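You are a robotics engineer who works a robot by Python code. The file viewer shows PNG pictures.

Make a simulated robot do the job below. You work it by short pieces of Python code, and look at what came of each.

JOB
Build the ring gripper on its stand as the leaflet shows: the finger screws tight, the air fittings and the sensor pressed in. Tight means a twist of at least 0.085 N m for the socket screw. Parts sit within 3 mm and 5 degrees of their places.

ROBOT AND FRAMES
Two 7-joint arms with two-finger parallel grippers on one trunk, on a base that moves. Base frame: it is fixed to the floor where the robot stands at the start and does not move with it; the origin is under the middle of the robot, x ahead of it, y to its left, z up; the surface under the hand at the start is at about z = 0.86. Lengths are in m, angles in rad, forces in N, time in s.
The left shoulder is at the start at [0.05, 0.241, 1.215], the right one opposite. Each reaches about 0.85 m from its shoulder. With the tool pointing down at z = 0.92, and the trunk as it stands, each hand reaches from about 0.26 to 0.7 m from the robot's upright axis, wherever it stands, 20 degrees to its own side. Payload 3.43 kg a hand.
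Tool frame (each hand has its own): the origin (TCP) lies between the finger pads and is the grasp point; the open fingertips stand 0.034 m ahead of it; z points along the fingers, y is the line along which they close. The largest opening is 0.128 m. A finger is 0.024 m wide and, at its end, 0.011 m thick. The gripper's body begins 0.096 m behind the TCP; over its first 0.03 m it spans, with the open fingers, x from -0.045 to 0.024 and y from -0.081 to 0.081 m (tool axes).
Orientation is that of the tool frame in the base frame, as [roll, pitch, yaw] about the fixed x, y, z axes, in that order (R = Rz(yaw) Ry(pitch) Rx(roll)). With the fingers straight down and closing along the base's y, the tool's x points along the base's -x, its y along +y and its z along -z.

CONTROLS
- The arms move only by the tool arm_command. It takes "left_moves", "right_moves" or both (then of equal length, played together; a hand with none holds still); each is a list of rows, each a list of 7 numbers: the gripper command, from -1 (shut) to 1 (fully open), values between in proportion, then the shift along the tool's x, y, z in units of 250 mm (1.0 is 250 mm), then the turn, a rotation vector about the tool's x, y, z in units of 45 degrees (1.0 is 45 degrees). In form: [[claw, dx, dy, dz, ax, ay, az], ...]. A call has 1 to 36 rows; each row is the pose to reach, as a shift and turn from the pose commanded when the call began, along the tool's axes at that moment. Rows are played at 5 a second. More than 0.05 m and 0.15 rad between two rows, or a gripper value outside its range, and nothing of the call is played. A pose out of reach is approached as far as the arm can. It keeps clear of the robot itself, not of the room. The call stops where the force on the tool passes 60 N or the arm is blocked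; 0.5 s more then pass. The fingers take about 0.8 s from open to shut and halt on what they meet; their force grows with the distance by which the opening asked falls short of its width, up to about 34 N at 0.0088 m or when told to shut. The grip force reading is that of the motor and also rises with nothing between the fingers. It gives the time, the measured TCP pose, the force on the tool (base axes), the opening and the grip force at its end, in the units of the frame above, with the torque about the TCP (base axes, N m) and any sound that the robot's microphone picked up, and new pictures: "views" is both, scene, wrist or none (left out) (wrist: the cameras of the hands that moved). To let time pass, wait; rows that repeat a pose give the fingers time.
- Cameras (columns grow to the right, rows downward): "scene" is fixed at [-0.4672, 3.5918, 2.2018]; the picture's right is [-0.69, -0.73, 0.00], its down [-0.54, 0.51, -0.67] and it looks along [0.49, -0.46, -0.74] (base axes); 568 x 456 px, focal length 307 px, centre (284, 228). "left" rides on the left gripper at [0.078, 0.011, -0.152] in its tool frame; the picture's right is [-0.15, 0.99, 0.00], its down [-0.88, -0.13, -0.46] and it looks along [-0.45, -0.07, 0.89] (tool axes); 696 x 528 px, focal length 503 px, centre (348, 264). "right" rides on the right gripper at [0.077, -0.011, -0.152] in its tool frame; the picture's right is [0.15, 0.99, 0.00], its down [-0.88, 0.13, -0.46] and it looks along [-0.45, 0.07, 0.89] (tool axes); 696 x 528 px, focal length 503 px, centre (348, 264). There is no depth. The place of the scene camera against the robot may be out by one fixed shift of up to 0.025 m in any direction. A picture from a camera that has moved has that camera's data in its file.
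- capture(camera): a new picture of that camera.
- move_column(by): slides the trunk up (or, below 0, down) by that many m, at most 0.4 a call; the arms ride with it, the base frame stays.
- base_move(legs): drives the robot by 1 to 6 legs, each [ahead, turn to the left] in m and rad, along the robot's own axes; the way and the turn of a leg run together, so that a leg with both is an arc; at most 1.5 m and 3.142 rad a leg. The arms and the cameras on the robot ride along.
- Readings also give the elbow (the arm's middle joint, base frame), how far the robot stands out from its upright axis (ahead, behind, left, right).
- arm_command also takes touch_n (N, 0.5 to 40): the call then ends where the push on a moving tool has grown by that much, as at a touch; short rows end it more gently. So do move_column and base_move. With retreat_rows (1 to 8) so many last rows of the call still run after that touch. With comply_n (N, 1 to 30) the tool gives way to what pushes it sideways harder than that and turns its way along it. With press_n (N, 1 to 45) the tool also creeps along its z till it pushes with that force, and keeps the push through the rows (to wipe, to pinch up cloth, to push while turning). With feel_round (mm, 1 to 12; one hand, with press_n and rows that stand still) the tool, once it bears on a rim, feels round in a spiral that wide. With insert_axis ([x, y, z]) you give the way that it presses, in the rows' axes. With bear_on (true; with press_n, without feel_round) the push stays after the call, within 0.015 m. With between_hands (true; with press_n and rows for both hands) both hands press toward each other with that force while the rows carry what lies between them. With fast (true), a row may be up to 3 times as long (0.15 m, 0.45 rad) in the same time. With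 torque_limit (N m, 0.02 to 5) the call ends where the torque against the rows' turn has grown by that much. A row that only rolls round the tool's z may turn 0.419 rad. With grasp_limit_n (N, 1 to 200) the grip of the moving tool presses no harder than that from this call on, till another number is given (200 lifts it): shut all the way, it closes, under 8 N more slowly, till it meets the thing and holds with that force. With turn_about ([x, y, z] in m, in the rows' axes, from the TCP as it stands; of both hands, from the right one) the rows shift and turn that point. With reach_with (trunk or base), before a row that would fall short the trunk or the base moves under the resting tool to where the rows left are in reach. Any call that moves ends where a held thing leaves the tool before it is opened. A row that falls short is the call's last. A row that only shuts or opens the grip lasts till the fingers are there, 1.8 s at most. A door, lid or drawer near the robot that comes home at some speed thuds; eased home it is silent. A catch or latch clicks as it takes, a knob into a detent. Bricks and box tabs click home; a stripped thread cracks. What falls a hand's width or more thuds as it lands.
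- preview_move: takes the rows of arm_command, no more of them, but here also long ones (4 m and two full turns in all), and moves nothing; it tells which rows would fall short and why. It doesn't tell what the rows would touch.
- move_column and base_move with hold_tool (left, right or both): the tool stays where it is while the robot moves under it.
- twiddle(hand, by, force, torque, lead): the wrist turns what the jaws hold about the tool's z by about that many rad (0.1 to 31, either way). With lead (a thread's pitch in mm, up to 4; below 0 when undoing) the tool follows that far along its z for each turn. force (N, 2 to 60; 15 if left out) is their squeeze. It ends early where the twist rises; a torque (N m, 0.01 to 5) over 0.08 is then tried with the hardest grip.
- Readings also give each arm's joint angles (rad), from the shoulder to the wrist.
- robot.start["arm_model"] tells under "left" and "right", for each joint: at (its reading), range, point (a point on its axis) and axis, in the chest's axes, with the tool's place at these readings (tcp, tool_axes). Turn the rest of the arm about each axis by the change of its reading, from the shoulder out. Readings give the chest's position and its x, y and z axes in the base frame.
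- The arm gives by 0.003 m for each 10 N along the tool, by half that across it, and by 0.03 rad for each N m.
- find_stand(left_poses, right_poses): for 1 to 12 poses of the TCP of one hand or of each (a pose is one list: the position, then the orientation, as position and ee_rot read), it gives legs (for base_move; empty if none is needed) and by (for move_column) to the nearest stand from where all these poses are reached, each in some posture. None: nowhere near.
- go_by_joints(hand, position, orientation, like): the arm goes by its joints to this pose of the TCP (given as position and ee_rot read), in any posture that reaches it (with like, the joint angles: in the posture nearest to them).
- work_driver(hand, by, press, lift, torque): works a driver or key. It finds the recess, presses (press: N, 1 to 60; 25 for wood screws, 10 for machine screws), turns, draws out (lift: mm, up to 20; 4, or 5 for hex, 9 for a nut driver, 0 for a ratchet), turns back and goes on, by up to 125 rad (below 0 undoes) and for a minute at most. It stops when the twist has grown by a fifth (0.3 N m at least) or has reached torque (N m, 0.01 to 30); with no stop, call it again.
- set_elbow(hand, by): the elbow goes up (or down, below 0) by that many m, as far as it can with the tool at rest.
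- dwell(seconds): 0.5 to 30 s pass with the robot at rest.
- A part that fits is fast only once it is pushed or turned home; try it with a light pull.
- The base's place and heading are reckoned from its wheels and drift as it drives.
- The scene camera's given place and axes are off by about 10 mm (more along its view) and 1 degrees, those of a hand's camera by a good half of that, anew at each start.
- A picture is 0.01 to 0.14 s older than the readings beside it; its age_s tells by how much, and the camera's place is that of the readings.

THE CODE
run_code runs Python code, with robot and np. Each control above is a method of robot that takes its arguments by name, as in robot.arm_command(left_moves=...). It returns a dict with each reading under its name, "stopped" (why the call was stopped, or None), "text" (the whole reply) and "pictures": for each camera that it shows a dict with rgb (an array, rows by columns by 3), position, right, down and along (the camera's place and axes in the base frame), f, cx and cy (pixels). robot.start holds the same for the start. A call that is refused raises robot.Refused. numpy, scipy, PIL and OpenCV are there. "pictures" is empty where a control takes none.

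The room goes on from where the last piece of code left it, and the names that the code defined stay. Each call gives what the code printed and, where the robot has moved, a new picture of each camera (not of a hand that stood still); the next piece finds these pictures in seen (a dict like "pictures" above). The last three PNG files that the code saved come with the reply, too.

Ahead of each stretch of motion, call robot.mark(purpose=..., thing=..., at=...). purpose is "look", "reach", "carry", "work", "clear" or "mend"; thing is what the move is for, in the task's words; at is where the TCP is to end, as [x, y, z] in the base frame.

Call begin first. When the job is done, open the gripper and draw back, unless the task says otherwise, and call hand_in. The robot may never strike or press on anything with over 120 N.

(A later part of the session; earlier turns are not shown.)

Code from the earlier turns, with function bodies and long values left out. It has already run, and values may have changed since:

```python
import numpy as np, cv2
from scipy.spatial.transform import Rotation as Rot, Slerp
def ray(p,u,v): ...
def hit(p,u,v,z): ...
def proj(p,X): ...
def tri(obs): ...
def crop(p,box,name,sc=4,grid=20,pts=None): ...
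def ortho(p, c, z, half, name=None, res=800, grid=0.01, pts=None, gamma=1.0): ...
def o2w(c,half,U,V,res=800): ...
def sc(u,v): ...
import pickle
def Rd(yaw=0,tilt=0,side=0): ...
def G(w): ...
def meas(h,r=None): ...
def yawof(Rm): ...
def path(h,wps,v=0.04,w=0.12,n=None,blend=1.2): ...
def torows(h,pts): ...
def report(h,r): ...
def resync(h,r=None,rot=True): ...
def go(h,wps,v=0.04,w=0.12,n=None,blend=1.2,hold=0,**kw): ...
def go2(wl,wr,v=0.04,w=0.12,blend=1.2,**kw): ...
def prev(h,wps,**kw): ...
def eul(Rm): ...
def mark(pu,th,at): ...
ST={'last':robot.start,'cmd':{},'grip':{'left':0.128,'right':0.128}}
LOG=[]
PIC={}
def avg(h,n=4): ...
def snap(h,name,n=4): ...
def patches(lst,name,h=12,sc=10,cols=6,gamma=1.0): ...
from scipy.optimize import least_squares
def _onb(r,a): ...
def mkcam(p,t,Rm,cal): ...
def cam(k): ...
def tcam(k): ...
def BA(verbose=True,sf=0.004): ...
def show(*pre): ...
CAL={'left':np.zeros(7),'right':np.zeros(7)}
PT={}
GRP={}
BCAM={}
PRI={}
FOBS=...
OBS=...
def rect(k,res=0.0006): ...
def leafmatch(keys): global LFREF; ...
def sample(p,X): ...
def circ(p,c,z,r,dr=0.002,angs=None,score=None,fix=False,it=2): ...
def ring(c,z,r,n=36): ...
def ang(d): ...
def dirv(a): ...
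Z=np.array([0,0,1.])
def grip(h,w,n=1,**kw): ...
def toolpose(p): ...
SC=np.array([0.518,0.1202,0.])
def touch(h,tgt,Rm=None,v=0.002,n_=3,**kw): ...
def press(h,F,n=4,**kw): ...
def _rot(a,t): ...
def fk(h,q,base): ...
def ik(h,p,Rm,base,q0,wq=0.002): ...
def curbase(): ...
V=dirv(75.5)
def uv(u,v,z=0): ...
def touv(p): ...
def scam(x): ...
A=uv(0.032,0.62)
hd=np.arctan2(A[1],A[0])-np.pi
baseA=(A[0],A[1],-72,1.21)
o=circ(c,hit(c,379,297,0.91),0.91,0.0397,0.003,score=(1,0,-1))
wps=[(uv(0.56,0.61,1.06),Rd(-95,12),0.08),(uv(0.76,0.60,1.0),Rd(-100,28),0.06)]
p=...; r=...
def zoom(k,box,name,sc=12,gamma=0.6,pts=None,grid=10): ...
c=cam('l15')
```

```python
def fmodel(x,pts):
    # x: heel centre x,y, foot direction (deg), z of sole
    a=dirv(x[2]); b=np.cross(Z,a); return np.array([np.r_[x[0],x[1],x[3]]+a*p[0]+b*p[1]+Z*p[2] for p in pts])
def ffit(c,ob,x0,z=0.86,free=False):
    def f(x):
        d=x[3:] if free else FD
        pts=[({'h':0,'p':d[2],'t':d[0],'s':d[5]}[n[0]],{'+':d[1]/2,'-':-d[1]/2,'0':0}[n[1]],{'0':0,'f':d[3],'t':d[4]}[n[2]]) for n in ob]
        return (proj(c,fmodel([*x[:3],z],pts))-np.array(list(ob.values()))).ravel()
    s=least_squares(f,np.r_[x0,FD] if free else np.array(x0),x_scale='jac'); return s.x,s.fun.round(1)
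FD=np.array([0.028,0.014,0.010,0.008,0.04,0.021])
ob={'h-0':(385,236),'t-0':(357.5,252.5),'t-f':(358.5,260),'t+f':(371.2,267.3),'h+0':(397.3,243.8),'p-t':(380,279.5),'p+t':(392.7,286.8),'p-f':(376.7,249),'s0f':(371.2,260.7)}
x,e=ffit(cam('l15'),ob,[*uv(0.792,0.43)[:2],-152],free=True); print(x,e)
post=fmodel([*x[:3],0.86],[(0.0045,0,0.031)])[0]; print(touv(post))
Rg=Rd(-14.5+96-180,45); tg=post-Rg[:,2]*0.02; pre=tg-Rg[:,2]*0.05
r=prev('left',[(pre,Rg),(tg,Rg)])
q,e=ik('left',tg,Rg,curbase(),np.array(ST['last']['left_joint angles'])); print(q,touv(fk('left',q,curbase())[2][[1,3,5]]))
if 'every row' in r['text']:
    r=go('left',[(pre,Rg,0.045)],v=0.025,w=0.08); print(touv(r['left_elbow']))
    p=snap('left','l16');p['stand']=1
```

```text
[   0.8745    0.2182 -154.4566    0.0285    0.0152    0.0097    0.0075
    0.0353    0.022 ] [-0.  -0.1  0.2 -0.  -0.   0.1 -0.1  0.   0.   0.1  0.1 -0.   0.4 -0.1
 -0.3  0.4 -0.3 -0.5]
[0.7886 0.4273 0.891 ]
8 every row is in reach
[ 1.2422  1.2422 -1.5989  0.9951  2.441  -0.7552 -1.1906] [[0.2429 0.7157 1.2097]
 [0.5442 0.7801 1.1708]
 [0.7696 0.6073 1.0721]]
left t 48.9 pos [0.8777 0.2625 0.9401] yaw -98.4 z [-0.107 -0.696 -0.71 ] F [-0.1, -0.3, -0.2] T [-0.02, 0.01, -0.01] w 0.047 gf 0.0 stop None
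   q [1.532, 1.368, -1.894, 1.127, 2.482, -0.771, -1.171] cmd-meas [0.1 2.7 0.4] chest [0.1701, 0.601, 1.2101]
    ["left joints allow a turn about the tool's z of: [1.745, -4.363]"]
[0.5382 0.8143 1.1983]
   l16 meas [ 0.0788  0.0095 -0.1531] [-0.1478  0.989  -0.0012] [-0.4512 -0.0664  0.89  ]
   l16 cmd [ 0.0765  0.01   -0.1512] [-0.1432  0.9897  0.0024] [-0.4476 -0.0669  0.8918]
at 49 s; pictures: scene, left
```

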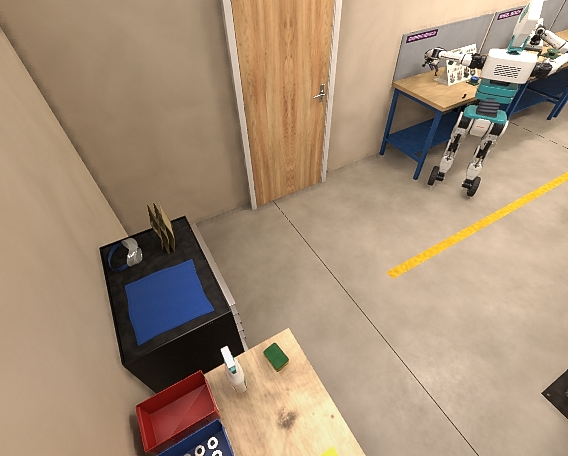

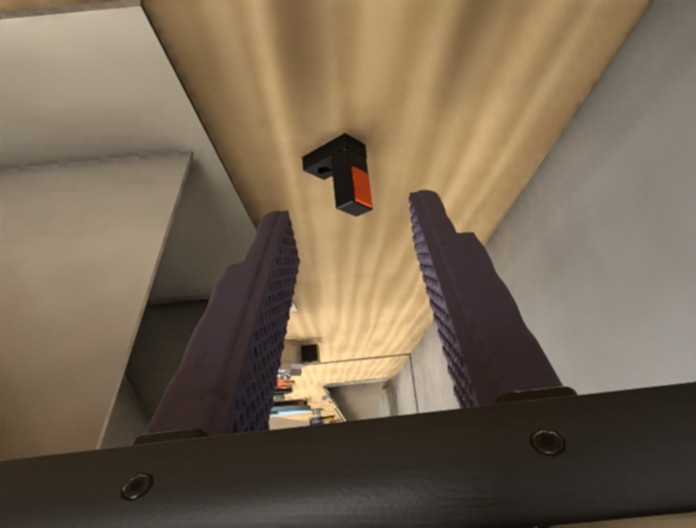

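```python
STAND=1
def snap(h,name,n=4,contact=False,sync=True):
    r=robot.capture(camera=h); p=dict(r['pictures'][h]); p['hand']=h; p['rgb']=avg(h,n); p['stand']=STAND; p['contact']=contact
    p['meas']=meas(h); p['cmd']=ST['cmd'][h]; p['w']=ST['last'][h+'_gripper_width']; p['q']=ST['last'][h+'_joint angles']; p['chest']=ST['last']['chest position']
    t,Rm=toolpose(p); print('  ',name,'est',t,'est-cmd',((t-p['cmd'][0])*1e3).round(1),(Rot.from_matrix(Rm@p['cmd'][1].T).as_rotvec()*1e3).round(1),'est-meas',((t-p['meas'][0])*1e3).round(1))
    if sync: ST['cmd'][h]=(t,Rm)
    PIC[name]=p; pickle.dump(p,open('pic_%s.pkl'%name,'wb')); return p
PIC['l16']['contact']=True; PIC['l15']['contact']=True; ST['cmd']['left']=toolpose(PIC['l16'])
ob={'h-0':(346.5,132.5),'t-0':(302.5,156.5),'t-f':(304,171.5),'t+f':(323.5,180.5),'h+0':(365.5,144),'p-t':(335.5,208.5),'p+t':(355.5,217),'s0f':(324,171)}
patches([('l16',*v) for v in ob.values()],'a.png',gamma=0.6)
x,e=ffit(cam('l16'),ob,[0.8745,0.218,-154],free=True); print(x,e)
post2=fmodel([*x[:3],0.86],[(0.0045,0,0.029)])[0]; print(touv(post2),touv(post))
if np.linalg.norm(post2-post)<0.006:
    post=(post2*2+post)/3; post[2]=0.8895; tg=post-Rg[:,2]*0.021
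    r=touch('left',tg,Rg,v=0.005,n_=4)
    p=snap('left','l17')
    if not r['stopped']:
        r=grip('left',0.0,2,grasp_limit_n=20)
        p=snap('left','l18')
```

```text
[   0.875     0.2151 -155.6093    0.0288    0.0149    0.0111    0.0084
    0.0355    0.0219] [ 0.  -0.1  0.1  0.1 -0.2 -0.1  0.1  0.2 -0.   0.   0.1  0.1 -0.1 -0.1
 -0.  -0. ]
[0.7898 0.4245 0.889 ] [0.7886 0.4273 0.891 ]
left t 51.6 pos [0.8727 0.229  0.9043] yaw -98.8 z [-0.107 -0.701 -0.705] F [-0.2, 0.1, -0.4] T [0.03, 0.0, 0.02] w 0.047 gf 0.1 stop None
   q [1.342, 1.236, -1.759, 0.99, 2.546, -0.737, -1.248] cmd-meas [ 0.2 -0.1  0. ] chest [0.1701, 0.6012, 1.2097]
    ["left joints allow a turn about the tool's z of: [1.745, -4.363]"]
   l17 est [0.8734 0.2289 0.9039] est-cmd [ 0.5 -0.1 -0.4] [-2.6 -0.8 -3.4] est-meas [ 0.7 -0.1 -0.4]
left t 53.3 pos [0.8727 0.2289 0.9044] yaw -98.8 z [-0.107 -0.701 -0.705] F [0.2, -0.5, -0.2] T [-0.01, 0.01, -0.03] w 0.0168 gf 17.8 stop None
   q [1.342, 1.237, -1.759, 0.991, 2.545, -0.735, -1.246] cmd-meas [ 0.7 -0.  -0.5] chest [0.1701, 0.6011, 1.2097]
    ["left joints allow a turn about the tool's z of: [1.745, -4.363]"]
   l18 est [0.8735 0.2288 0.9039] est-cmd [ 0.1 -0.1 -0. ] [-1.  -0.5 -0.9] est-meas [ 0.8 -0.1 -0.5]
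at 53 s; pictures: scene, left, a.png
```

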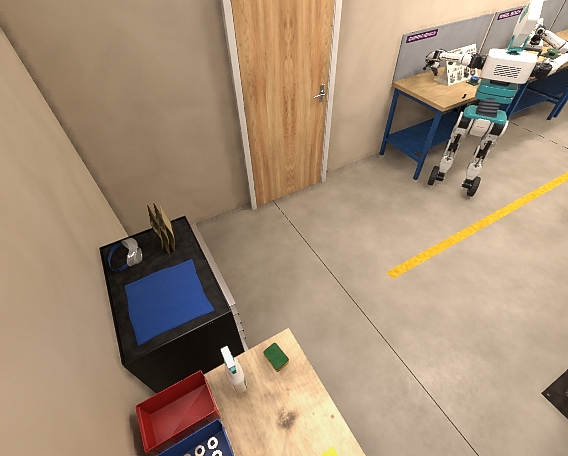

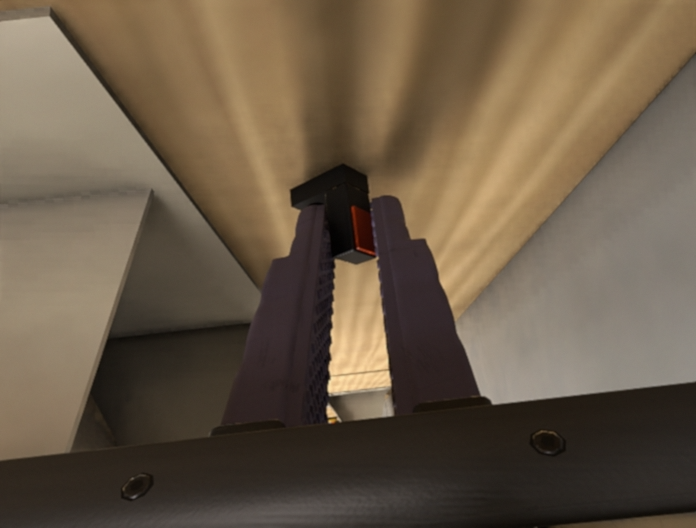

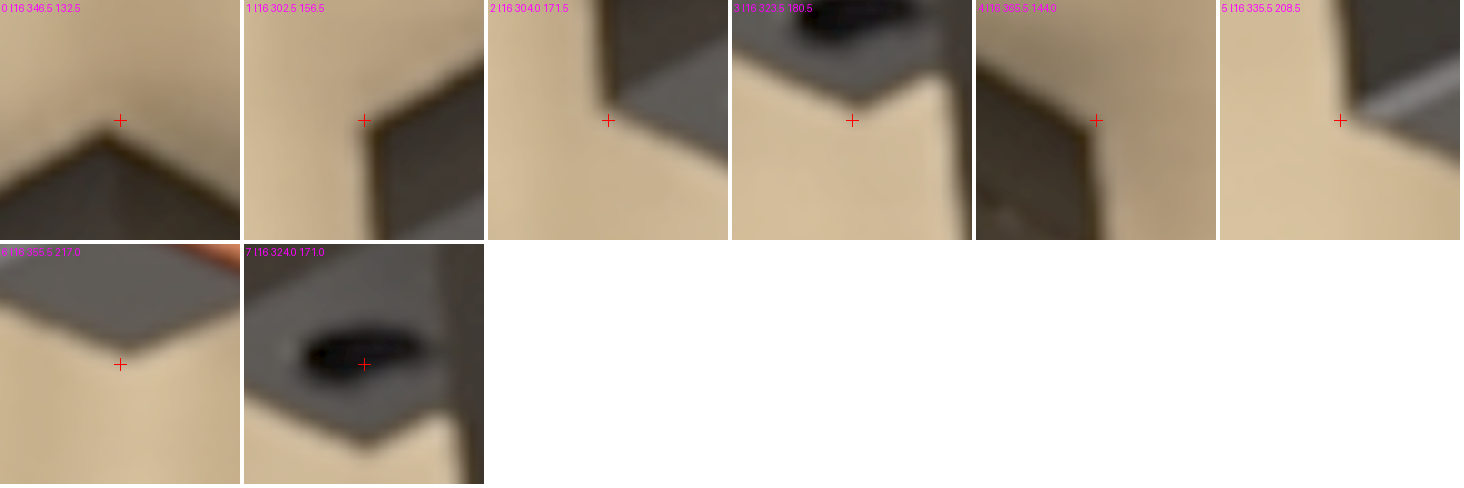

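```python
t=ST['cmd']['left'][0]; b=curbase(); Rb=_rot(Z,np.radians(b[2]))
tv=np.array([b[0],b[1],0])+Rb@np.array([0.40,0.28,1.06])
wps=[(t+Z*0.015+V*0.004,None,None,0.007),(uv(0.76,0.59,0.98),None),(uv(0.53,0.585,1.045),Rd(-112,45)),(tv,Rd(b[2]-50,45))]
r=prev('left',wps,v=0.028); print(touv(tv))
if 'every row' in r['text']:
    mark('carry','finger',tv)
    r=go('left',wps,v=0.028); print(touv(r['left_elbow']),r['stands out'])
    p=snap('left','l19')
```

```text
25 every row is in reach
[0.4683 0.4451 1.06  ]
left t 58.9 pos [0.5629 0.3144 1.0598] yaw -121.2 z [-0.367 -0.608 -0.704] F [0.1, 0.1, 0.0] T [0.01, -0.05, 0.01] w 0.0167 gf 18.0 stop None
   q [1.29, 1.716, -1.248, 2.276, 1.92, -0.834, -0.417] cmd-meas [ 1.9 -0.7  0.2] chest [0.1701, 0.6012, 1.2098]
    ["left joints allow a turn about the tool's z of: [2.618, -3.316]"]
[0.4892 0.9051 1.2234] [0.434, 0.28, 0.614, 0.472]
   l19 est [0.5637 0.314  1.0599] est-cmd [-1.1  0.3 -0.1] [-4.1 -0.1 -0.5] est-meas [ 0.8 -0.4  0.1]
at 59 s; pictures: scene, left
```

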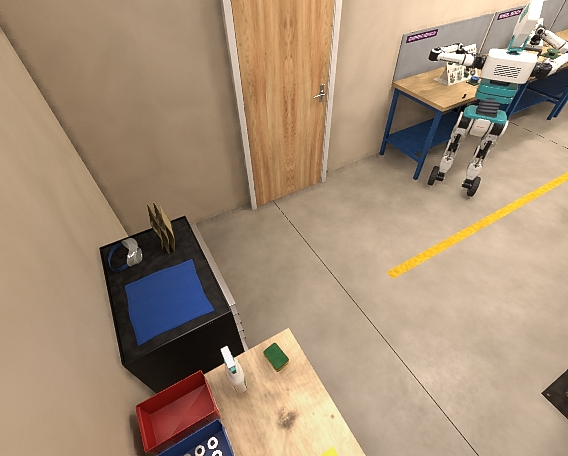

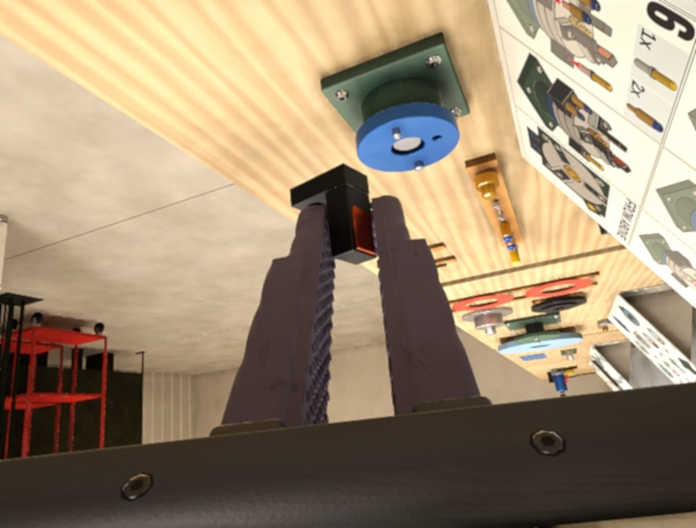

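```python
b=curbase(); P1=uv(0.012,0.103); d=P1[:2]-np.array(b[:2]); hd=ang(d); print(hd,np.linalg.norm(d))
legs=[[0,float(np.radians(hd-b[2]))],[float(np.linalg.norm(d)),0],[0.04,float(np.radians(1-hd))]]
mark('carry','finger',[0.46,0.35,1.06])
r=robot.base_move(legs=legs); ST['last']=r; LOG.append(r); print(r['text'])
resync('left');resync('right'); STAND=2
snap('left','l20');snap('right','r2')
```

```text
-104.73652939358904 0.5216444450561277
time_s: 68.1
left_position: [0.4672, 0.3362, 1.0595]
left_ee_rot: [3.136, 0.786, 2.243]
left_ft_force: [0.3, 0.2, -0.7]
left_ft_torque: [0.0, 0.0, -0.01]
left_gripper_width: 0.0167
left_gripper_force: 18.2
left_joint angles: [1.288, 1.717, -1.246, 2.276, 1.922, -0.834, -0.419]
left_elbow: [0.1001, 0.6177, 1.2262]
right_position: [0.4048, -0.0752, 1.1579]
right_ee_rot: [-3.14, 0.002, 3.113]
right_ft_force: [0.0, -0.4, 0.1]
right_ft_torque: [-0.04, 0.0, 0.0]
right_gripper_width: 0.1281
right_gripper_force: 0.1
right_joint angles: [1.766, 0.614, -1.152, 1.99, -1.18, 1.974, -1.649]
right_elbow: [0.359, -0.3434, 1.2699]
trunk travel left (down, up): [-0.381, 0.02]
robot x, y, heading: [0.0649, 0.0675, -0.024]
stands out: [0.434, 0.28, 0.613, 0.473]
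chest position: [0.0609, 0.0678, 1.2099]
chest axes: [[0.9997, -0.0252, -0.0002], [0.0252, 0.9997, 0.0], [0.0002, 0.0, 1.0]]
   l20 est [0.4672 0.3361 1.0594] est-cmd [-0.  -0.1 -0.1] [-0.7 -0.6 -1.2] est-meas [-0.  -0.1 -0.1]
   r2 est [ 0.4051 -0.0753  1.1576] est-cmd [ 0.3 -0.1 -0.3] [0.6 0.6 0.9] est-meas [ 0.3 -0.1 -0.3]
at 68 s; pictures: scene, right, left
```

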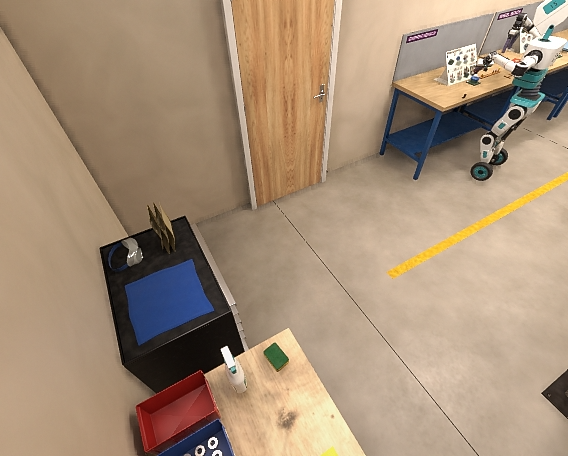

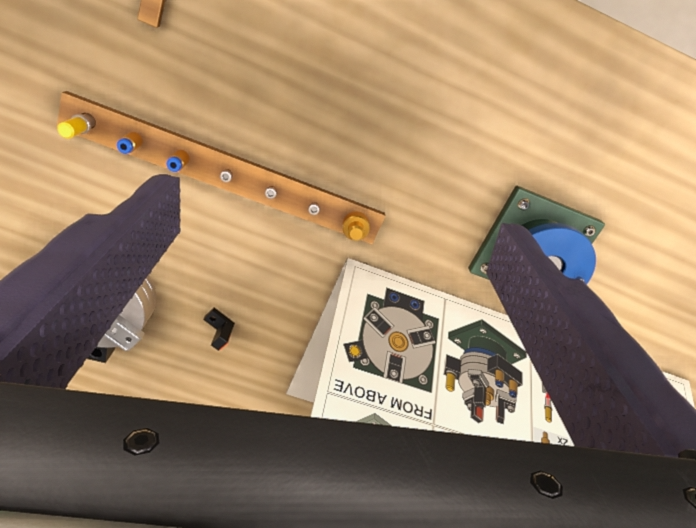

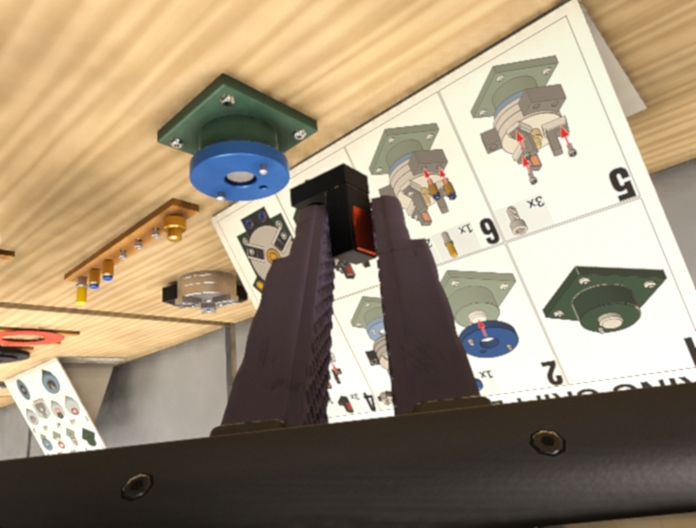

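```python
src=open('lib3.py').read(); src=src[src.index('def BA'):].replace("g==(0,'left')","g==(2,'left')").replace("np.array([.001,.001,.001,.001,.001,.001])","np.array([.0004,.0004,.0004,.0005,.0005,.0005])").replace("[.0003,.0003,.0003,.0012,.0012,.0012]","[.0005,.0005,.0005,.0015,.0015,.0015]").replace("e/0.0007]","e/0.0007,sx,sy,sz]")
exec(src)
def cam(k):
    p=PIC[k]; t,Rm=toolpose(p)
    if p.get('stand',0)!=2:
        g=GRP.get((p.get('stand',0),p['hand']),np.zeros(6)); Gm=Rot.from_rotvec(g[3:]).as_matrix(); c0=np.array([0.515,0.125,0.9]); t=Gm@(t-c0)+c0+g[:3]; Rm=Gm@Rm
    return mkcam(p,t,Rm,CAL[p['hand']])
def add(d,name=None,**kw):
    l=[]
    for n,v in d.items():
        for o in v: OBS[n]=[a for a in OBS.get(n,[]) if a[0]!=o[0]]+[o]; l.append(o)
    if name: patches(l,name,**kw)
add({'st_b0':[('r2',524,204),('l20',177.5,143),('l13',251,239),('l14',327,311)],'st_b1':[('r2',590,230.5),('l20',227.5,100),('l13',341,217.5),('l14',334.5,231),('l19',342.5,95.5)],'st_b2':[('l20',300,134.5),('l14',428,236),('l13',363,297.5),('l19',434,62)],
'lfBR':[('r2',347.5,258.5),('l20',212.5,218)],'lfBL':[('r2',690.5,380.5),('l20',577.5,0.5)],'sc1':[('r2',314.3,210),('l13',40.5,371)],'sc2':[('r2',270.5,193.5),('r0',318.3,261.3)],'sc3':[('r2',225.3,176.7)],
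'fit1':[('r2',173.7,165)],'fit2':[('r2',124.5,146.8),('r0',186.7,221.7)],'fh':[('l13',313.5,319),('l14',410,300.5),('l20',262,186.3),('l19',437,137.7)]},'a.png')
```

```text
at 68 s; pictures: a.png
```

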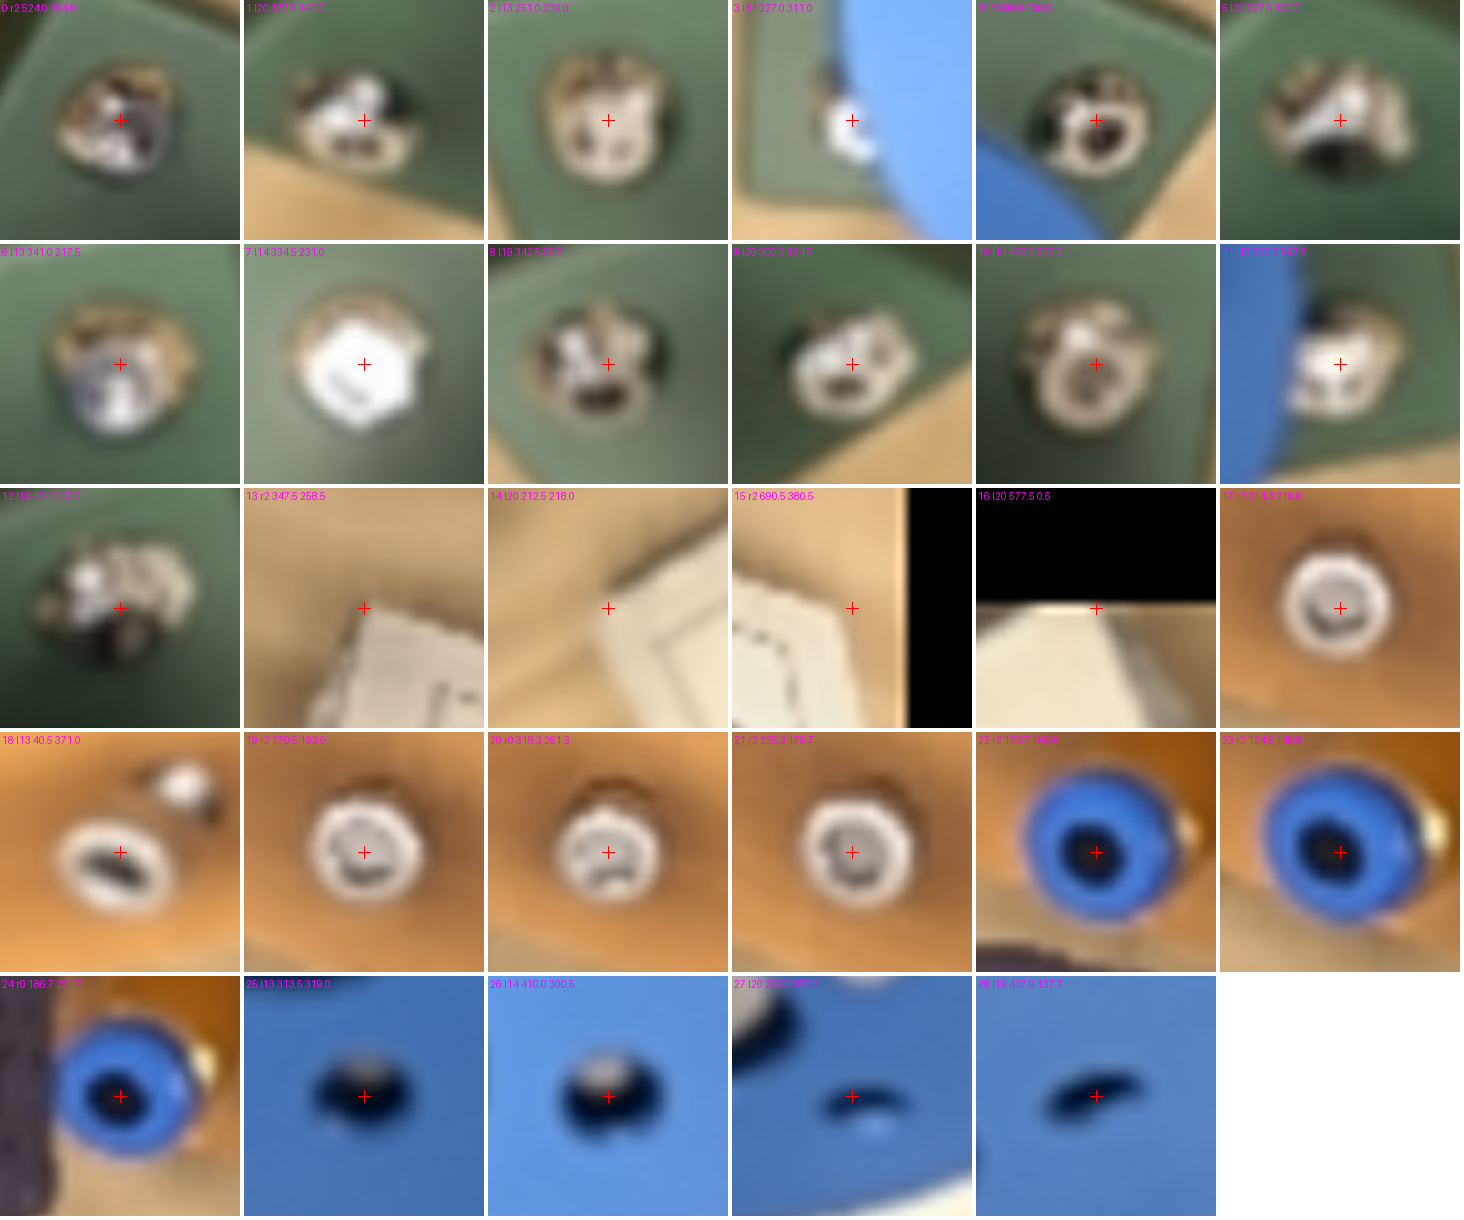

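```python
OBS['lfBL']=[o for o in OBS['lfBL'] if o[0]!='l20']
add({'lfBL':[('r2',689.2,380.8)],'lfBR':[('r2',347.9,257.8),('l20',211,217.7)],'fh':[('l20',263.2,187.5),('l19',437,138.5)],'sc1':[('l13',40,372.6)],'fit1':[('r2',173.4,165.2)],'fit2':[('r2',123.6,146.8),('r0',186.3,221.9)],'st_b0':[('l20',176.6,143),('l14',328.5,310.5,1.5)]})
PRI['fh']=(np.array([0.53,0.12,0.91]),np.array([1,1,0.0005])); PRI['fl_h']=(np.array([0.6,0.48,0.87]),np.array([1,1,0.0005]))
BA(False); leafmatch(['r2','l20','l13','l14','l19']); BA(); show('st','fh','sc','fit','lf')
SC=np.mean([PT['st_b%d'%i] for i in range(4)],0)*[1,1,0]; SA=ang(PT['lfBL']-PT['lfBR'])-90; print(SC,SA,ang(PT['fh']-SC),ang(PT['st_b1']+PT['st_b2']-PT['st_b0']-PT['st_b3'])-90)
bc=tri([(cam('r0'),178.7,391),(cam('r2'),127.5,340)]); print(bc)
ortho(cam('r0'),hit(cam('r0'),150.5,364,0.9),0.9,0.08,'a.png')
zoom('l20',(150,255,260,325),'b.png',sc=10,gamma=0.8)
```

```text
r2 21
l20 16
l13 9
l14 11
l19 16
cost 195.56834962449005
left [ 1.6502 -0.7744 -2.7372  0.7017  0.5132  3.6389 -1.1591] [0.5497 0.3208 0.8427 1.2416 1.4682 1.0788 2.1553]
right [ 3.5847  2.195  -3.3535 -0.5786 -4.7376 -1.582   0.5455] [0.7408 0.5925 1.0432 2.2814 2.4469 1.671  3.2238]
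finger [ 0.0115 -0.0115  0.0339  0.0007 -0.     -0.     -0.    ] rms 0.27179211177830054
(0, 'left') [-3.9  5.3 -0.6  0.8 -0.4 -8. ]
(0, 'right') [-3.9  5.4 -0.6  0.7 -0.4 -8. ]
(1, 'left') [  7.4 -10.7  -0.6  -0.4   0.3 -27.9]
(2, 'left') [ 0. -0. -0. -0.  0.  0.]
(2, 'right') [ 0.  -0.  -0.1  0.   0.   0. ]
l0 29 rms 0.41 [-0.   0.2 -0.   0.3  0.1  0.5] []
l1 38 rms 1.92 [ 0.  -0.2  0.2 -0.6  0.2 -1.4] [('sc1', 11.8)]
l10 14 rms 0.25 [-0.1  0.3 -0.4  0.4  0.3  0.9] []
l13 14 rms 8.08 [ 0.  -0.4 -0.   1.3 -0.9 -0.6] [('sc1', 30.2)]
l14 15 rms 0.37 [-0.7 -0.6  0.2 -0.6  0.8 -1.3] []
l19 19 rms 0.29 [ 0.7  0.6 -0.2  0.5 -0.7  1.3] []
l2 17 rms 0.15 [-0.1 -0.1  0.  -0.7  0.6  0.4] []
l20 21 rms 0.28 [-0.1  0.1 -0.2 -0.8  0.5 -0.2] []
l3 5 rms 0.11 [ 0.3 -0.5  0.  -0.5 -0.3 -0. ] []
l4 5 rms 0.19 [-0.1  0.2  0.   0.   0.  -0.1] []
l6 1 rms 0.30 [ 0.2  0.4  0.   0.3 -0.2  0.3] []
r0 19 rms 0.52 [-0.1  0.2  0.  -0.1 -0.3  0.3] [('sc1', 1.9)]
r2 30 rms 0.31 [ 0.1 -0.1 -0.1 -0.1  0.1  0. ] []
lfBL [0.6576 0.3511 0.8631]
lfBR [ 0.5489 -0.0555  0.8629]
st_b1 [0.4883 0.1702 0.8712]
st_b2 [0.5584 0.1514 0.8716]
st_pin [0.5359 0.1203 0.9032]
fit1 [ 0.4642 -0.2154  0.8924]
sc3 [ 0.4747 -0.1748  0.876 ]
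sc1 [ 0.4903 -0.0934  0.8904]
st_c [0.4815 0.1851 0.865 ]
st_b0 [0.4695 0.1003 0.8716]
st_b3 [0.5401 0.0813 0.8706]
sc2 [ 0.4854 -0.134   0.8765]
fit2 [ 0.4521 -0.2551  0.8964]
fh [0.5361 0.1202 0.9104]
[0.5141 0.1258 0.    ] -14.966603835355627 -14.224115497108086 -14.86381696061521
(array([ 0.6442, -0.2631,  0.9045]), [0.0009, 0.0009])
at 68 s; pictures: a.png, b.png
```

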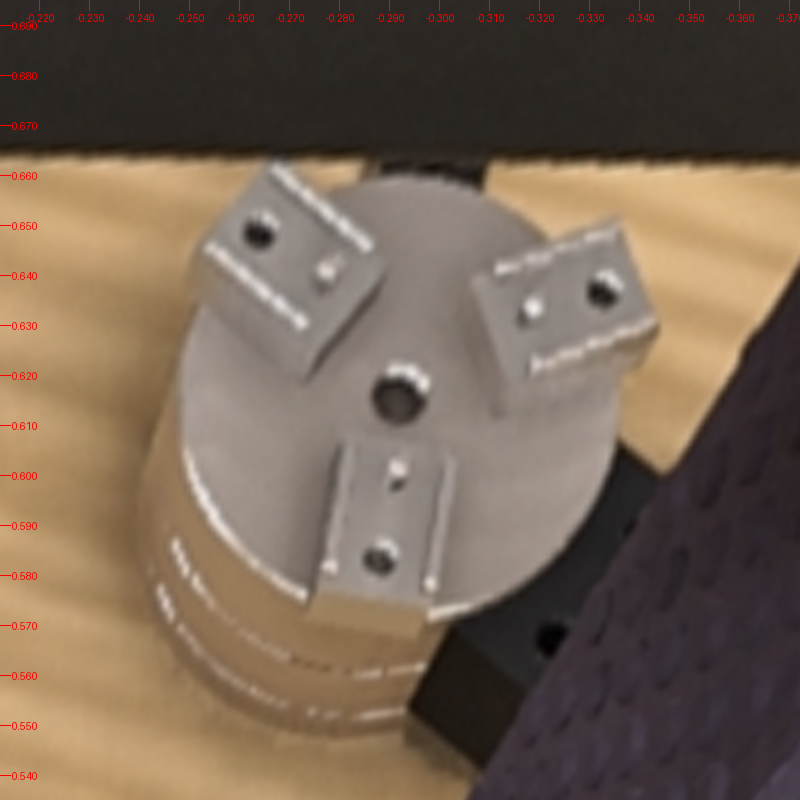

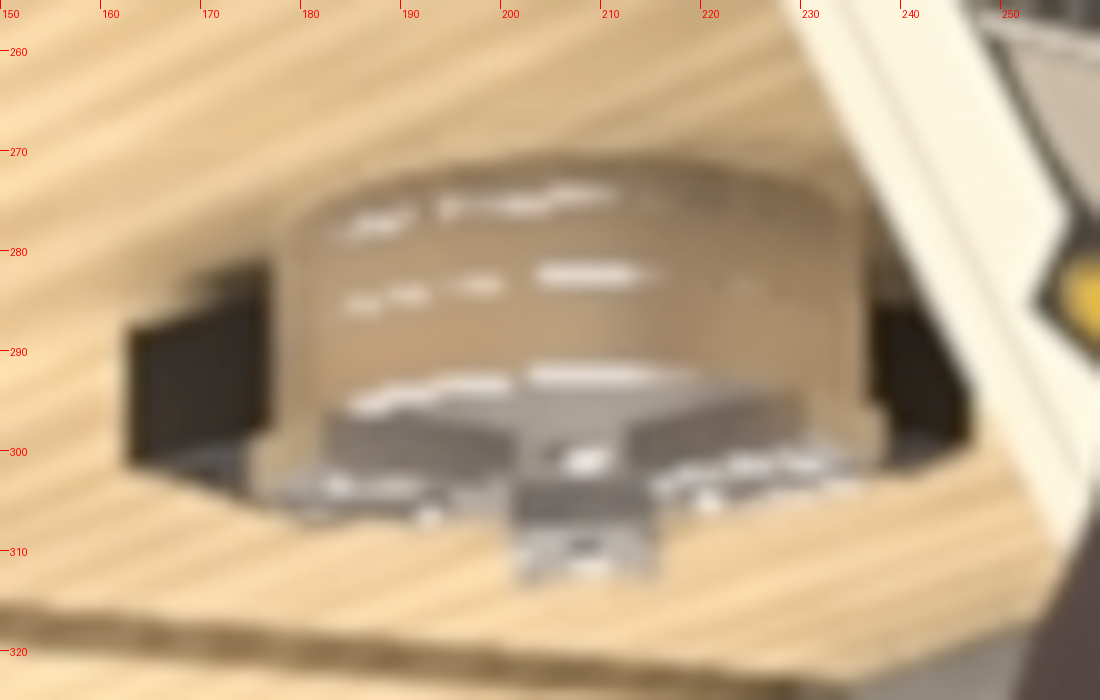

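```python
OBS['sc1']=[o for o in OBS['sc1'] if o[0]!='l13']; add({'sc2':[('l13',40,372.6)]}); del PT['sc1']
B0=np.array([0.62,-0.294,0])
r=prev('right',[(B0+Z*1.0,Rd(-128)),(B0+Z*0.905,None),(B0+Z*1.0,None),(SC+Z*1.0,Rd(-195)),(SC+Z*0.955,None)])
if 'every row' in r['text']:
    mark('reach','gripper body',B0+Z*0.905)
    r=go('right',[(B0+Z*0.985,Rd(-128),0.116)],w=0.13)
    p=snap('right','r3')
```

```text
36 right hand would fall short: row 32, 33, 34, 35, 36 (row 32: joint 7 at its end (1 is at the shoulder); short by 0.013 m and 1.99 rad; another posture of the arm reaches the last pose; with reach_with the robot looks for a place from which the rows are in reach)
at 68 s; pictures: scene
```

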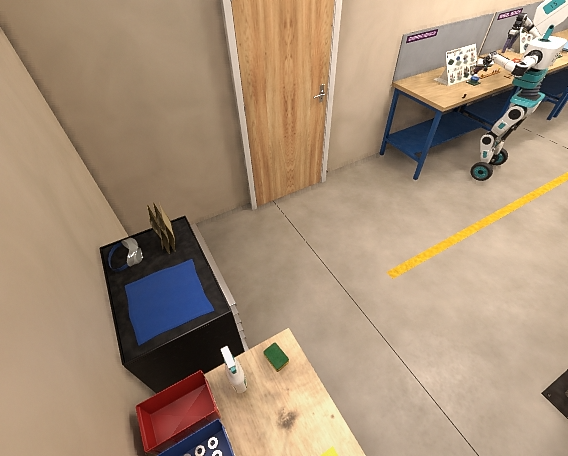

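```python
def torows(h,pts):
    p0,Rc=ST['cmd'][h]; out=[]; last=np.zeros(3)
    for p,q,g in pts:
        rv=Rot.from_matrix(Rc.T@q).as_rotvec(); n=np.linalg.norm(rv)
        if n>1e-6: rv=min([rv,rv*(1-2*np.pi/n)],key=lambda a:np.linalg.norm(a-last))
        last=rv; out.append([G(g)]+[float(x) for x in Rc.T@(p-p0)/0.25]+[float(x) for x in rv/(np.pi/4)])
    return out
r=prev('right',[(B0+Z*1.0,Rd(-128)),(B0+Z*0.905,None),(B0+Z*1.0,None),(SC+Z*1.0,Rd(-195)),(SC+Z*0.955,None)])
if 'every row' in r['text']:
    mark('reach','gripper body',B0+Z*0.905)
    r=go('right',[(B0+Z*0.985,Rd(-128),0.116)],w=0.13)
    p=snap('right','r3')
```

```text
36 every row is in reach
right t 72.6 pos [ 0.6205 -0.2918  0.9845] yaw -127.9 z [-0.004 -0.001 -1.   ] F [-0.4, 0.0, 0.9] T [0.0, 0.04, 0.01] w 0.1149 gf 0.1 stop None
   q [1.656, 0.775, -1.686, 1.178, -1.494, 1.546, -0.538] cmd-meas [-0.5 -2.2  0.5] chest [0.0609, 0.0679, 1.2099]
    ["right joints allow a turn about the tool's z of: [3.491, -2.443]"]
   r3 est [ 0.62   -0.2927  0.9846] est-cmd [-0.   1.3 -0.4] [-1.2  3.2  1.8] est-meas [-0.5 -0.9  0.1]
at 73 s; pictures: scene, right
```

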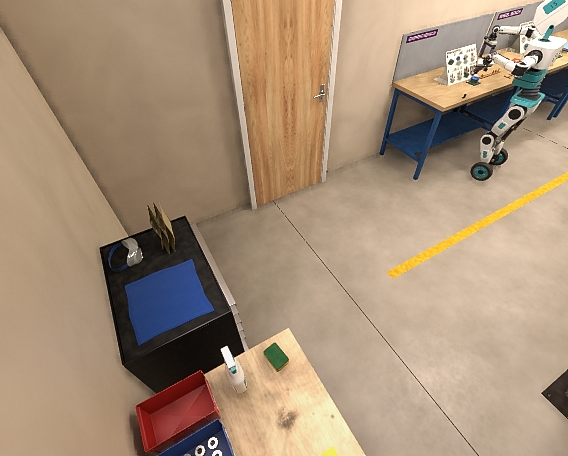

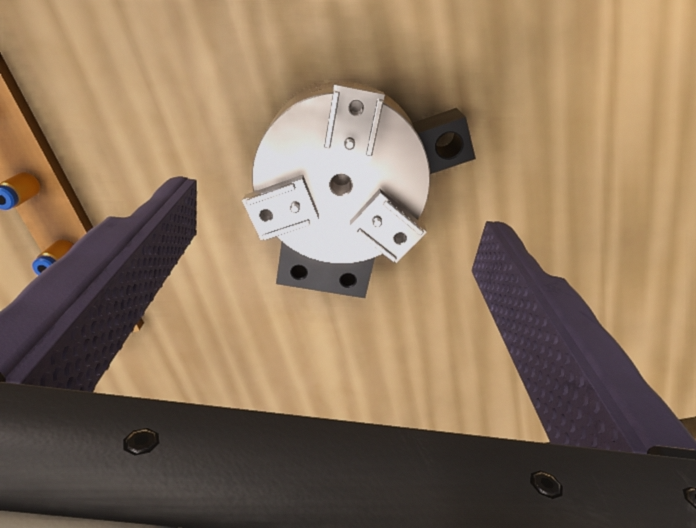

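```python
add({'b_c':[('r3',341.3,184.5),('r0',150.5,364.3)],'b_A':[('r3',265.8,215.7),('r0',153.5,339.3)],'b_B':[('r3',356.2,107.5),('r0',178.7,391.3),('r2',127.5,340.3)],'b_C':[('r3',399.7,238.8),('r0',111.7,376.2)],'b_f1':[('r3',299.3,272.3),('r0',117.3,322)],'fit1':[('r3',3.5,200,1)],'fit2':[('r3',40,268,1)]},'a.png')
FOBS+=[('r3','a-',196.5,180),('r3','b-',196,234),('r3','a+',486.3,221.5),('r3','b+',472,270.3)]
patches([(o[0],o[2],o[3]) for o in FOBS[-4:]],'c.png')
BA(); show('b_','sc','fit')
ortho(BCAM['r3'],PT['b_c'],PT['b_A'][2],0.075,'b.png',res=1000)
```

```text
cost 44.697082809312406
left [ 1.7757 -0.6614 -2.6355  1.2124  0.0457  3.7476 -1.4119] [0.5377 0.3039 0.8231 1.1784 1.451  1.023  2.1244]
right [ 3.5847  2.023  -2.9194 -1.3013 -5.1248 -1.8482  0.4148] [0.7089 0.4388 0.9687 1.7319 2.2854 1.2918 2.6137]
finger [ 0.0115 -0.0115  0.0339  0.0007 -0.     -0.      0.    ] rms 0.31131020936719006
(0, 'left') [-4.1  5.5 -0.6  0.2 -0.6 -8.3]
(0, 'right') [-4.2  5.6 -0.5  0.1 -0.7 -8.3]
(1, 'left') [  7.1 -10.6  -0.5  -0.5   0.2 -28.2]
(2, 'left') [ 0. -0. -0. -0.  0.  0.]
(2, 'right') [ 0.1 -0.1 -0.2  0.1  0.   0. ]
l0 29 rms 0.42 [ 0.   0.3 -0.1  0.6  0.2  0.5] []
l1 38 rms 0.09 [ 0.1 -0.3 -0.1 -0.  -0.3 -1.3] []
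l10 14 rms 0.26 [-0.1  0.2 -0.4  0.9  0.3  1. ] []
l13 14 rms 0.27 [-0.1 -0.2  0.3 -0.  -0.2 -0.2] []
l14 15 rms 0.39 [-0.6 -0.5  0.2 -0.6  0.8 -1.3] []
l19 19 rms 0.30 [ 0.6  0.5 -0.2  0.4 -0.7  1.3] []
l2 17 rms 0.15 [-0.1 -0.2  0.  -0.5  0.5  0.5] []
l20 21 rms 0.28 [-0.1  0.1 -0.1 -0.9  0.5 -0.2] []
l3 5 rms 0.12 [ 0.2 -0.5  0.  -0.5 -0.3 -0.1] []
l4 5 rms 0.19 [-0.1  0.1  0.1 -0.   0.  -0.1] []
l6 1 rms 0.30 [ 0.2  0.3  0.1  0.3 -0.2  0.3] []
r0 24 rms 0.38 [-0.2  0.2  0.1 -0.6 -0.7  0.3] []
r2 31 rms 0.26 [ 0.1  0.1 -0.2  0.4  0.4  0.1] []
r3 7 rms 0.88 [ 0.  -0.2 -0.1 -0.1 -0.1 -0. ] [('fit2', 1.9)]
fit1 [ 0.4635 -0.2148  0.8937]
sc3 [ 0.4743 -0.1743  0.8765]
sc2 [ 0.4851 -0.1336  0.8771]
fit2 [ 0.452  -0.2543  0.8964]
sc1 [ 0.4963 -0.0927  0.876 ]
b_c [ 0.6196 -0.2931  0.8954]
b_A [ 0.5801 -0.2861  0.9041]
b_B [ 0.6451 -0.2624  0.904 ]
b_C [ 0.633  -0.3303  0.9046]
b_f1 [ 0.5733 -0.3266  0.892 ]
at 73 s; pictures: a.png, c.png, b.png
```

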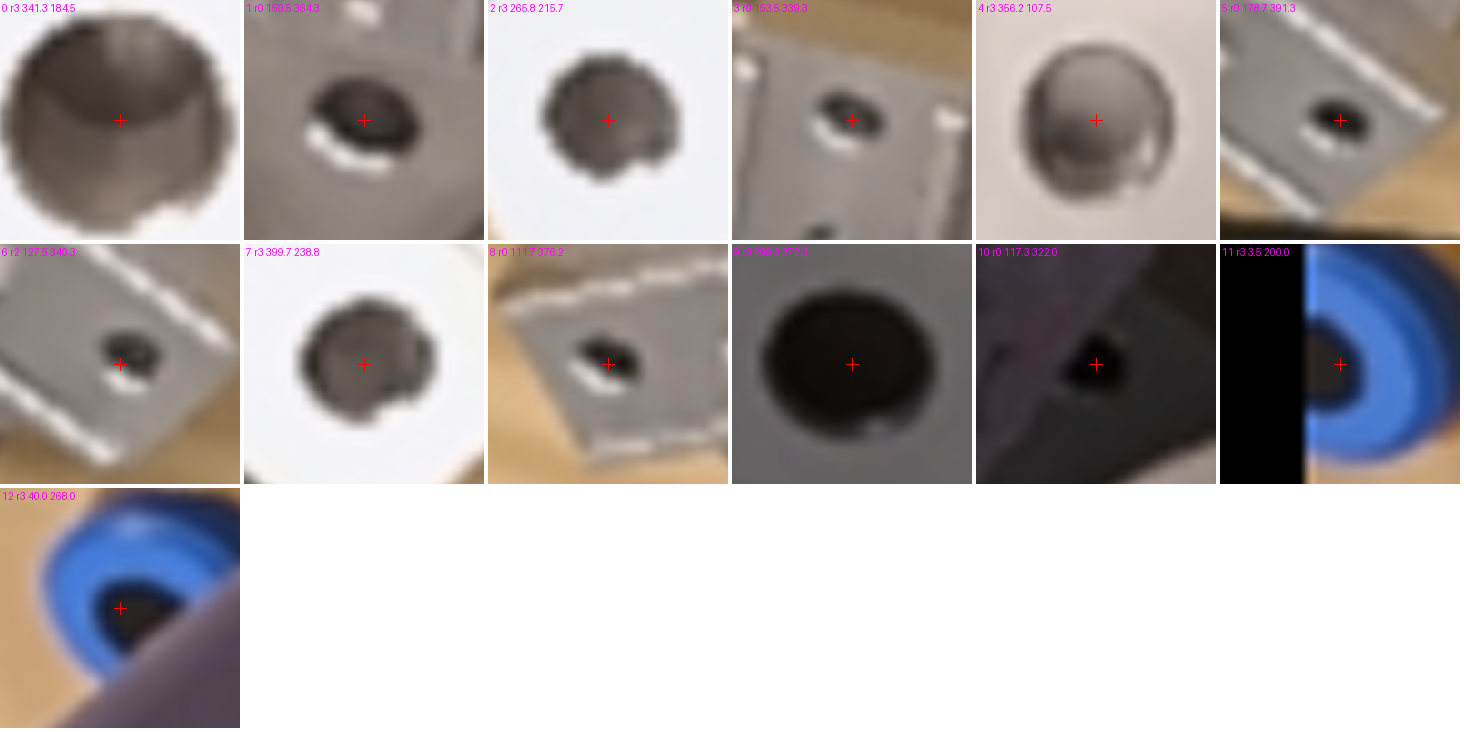

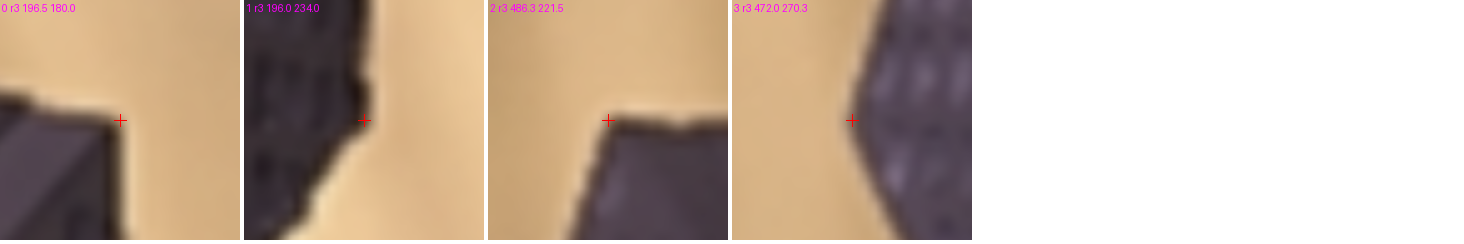

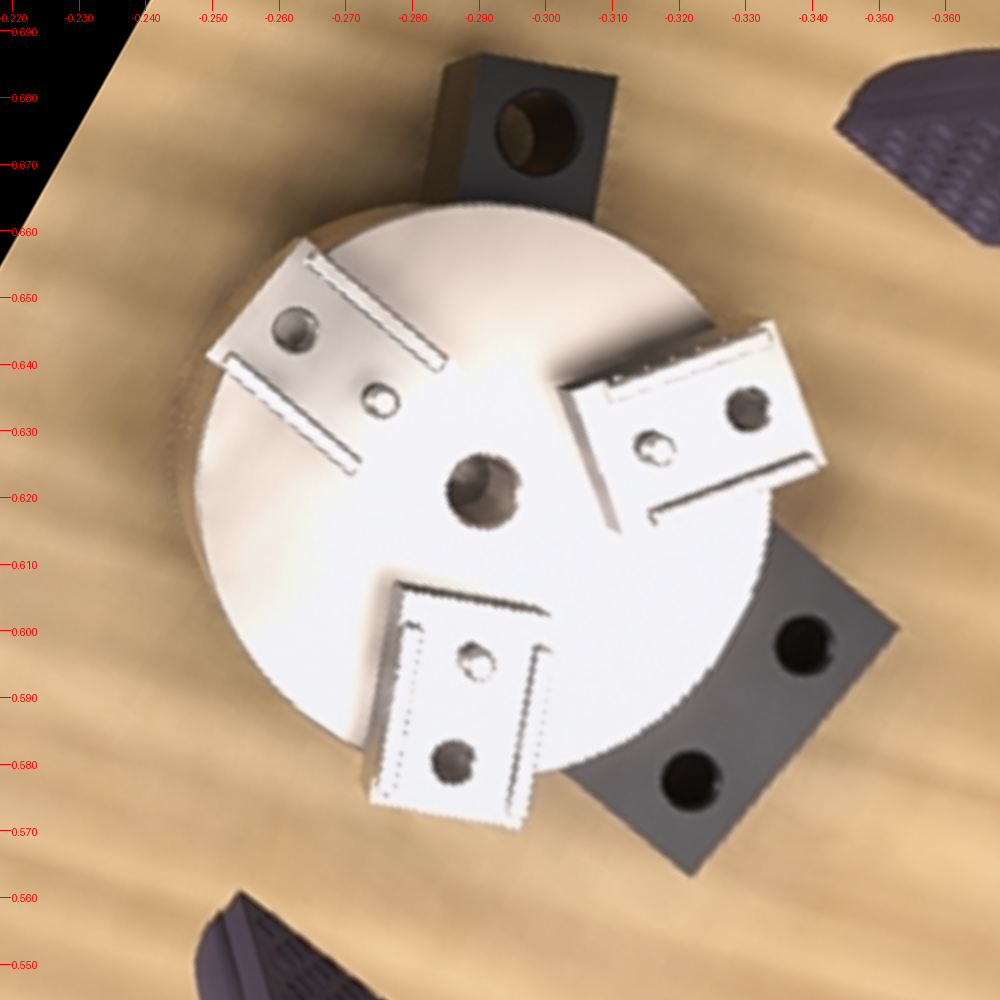

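```python
add({'fit1':[('r3',1.8,200.3,1)],'fit2':[('r3',42.3,269.5,1)]}); BA(False)
def bodyfit(c,ob,z):
    # ob: jaw holes B,A,C pixel
    X=np.array([hit(c,*o,z) for o in ob]); m=X.mean(0)
    a=[(ang(x-m)-120*i-ang(X[0]-m)+180)%360-180+ang(X[0]-m) for i,x in enumerate(X)]
    return m,np.mean(a),np.linalg.norm(X-m,axis=1)
m,a,rr=bodyfit(cam('r3'),[(356.2,107.7),(266,215.7),(400,238.8)],0.904); print(m,a,rr)
B0=m*[1,1,0]; Rg=Rd(a-180+0.5)
r=go('right',[(B0+Z*0.906,Rg,0.116)],v=0.018)
p=snap('right','r4'); c=cam('r4')
t,Rm=toolpose(p)
ortho(c,B0,0.904,0.075,'b.png',res=1000,pts=[B0+dirv(a+120*i)*0.04 for i in range(3)]+[t+Rm@np.array([x,y,0]) for x in (-.012,.012) for y in (-.045,.045)])
```

```text
[ 0.6192 -0.2929  0.904 ] 50.04792355754427 [0.0401 0.04   0.04  ]
right t 74.5 pos [ 0.6187 -0.2927  0.9055] yaw -129.2 z [-0.001  0.001 -1.   ] F [0.7, -0.3, -0.5] T [0.02, -0.02, -0.02] w 0.1149 gf 0.0 stop None
   q [1.534, 0.761, -1.744, 1.157, -1.515, 1.381, -0.52] cmd-meas [ 0.5 -0.2  0.5] chest [0.0608, 0.0679, 1.2101]
    ["right joints allow a turn about the tool's z of: [3.491, -2.443]"]
   r4 est [ 0.6196 -0.2929  0.9054] est-cmd [ 0.3 -0.  -0.6] [0.3 0.9 3.2] est-meas [ 0.9 -0.2 -0.1]
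at 74 s; pictures: scene, right, b.png
```

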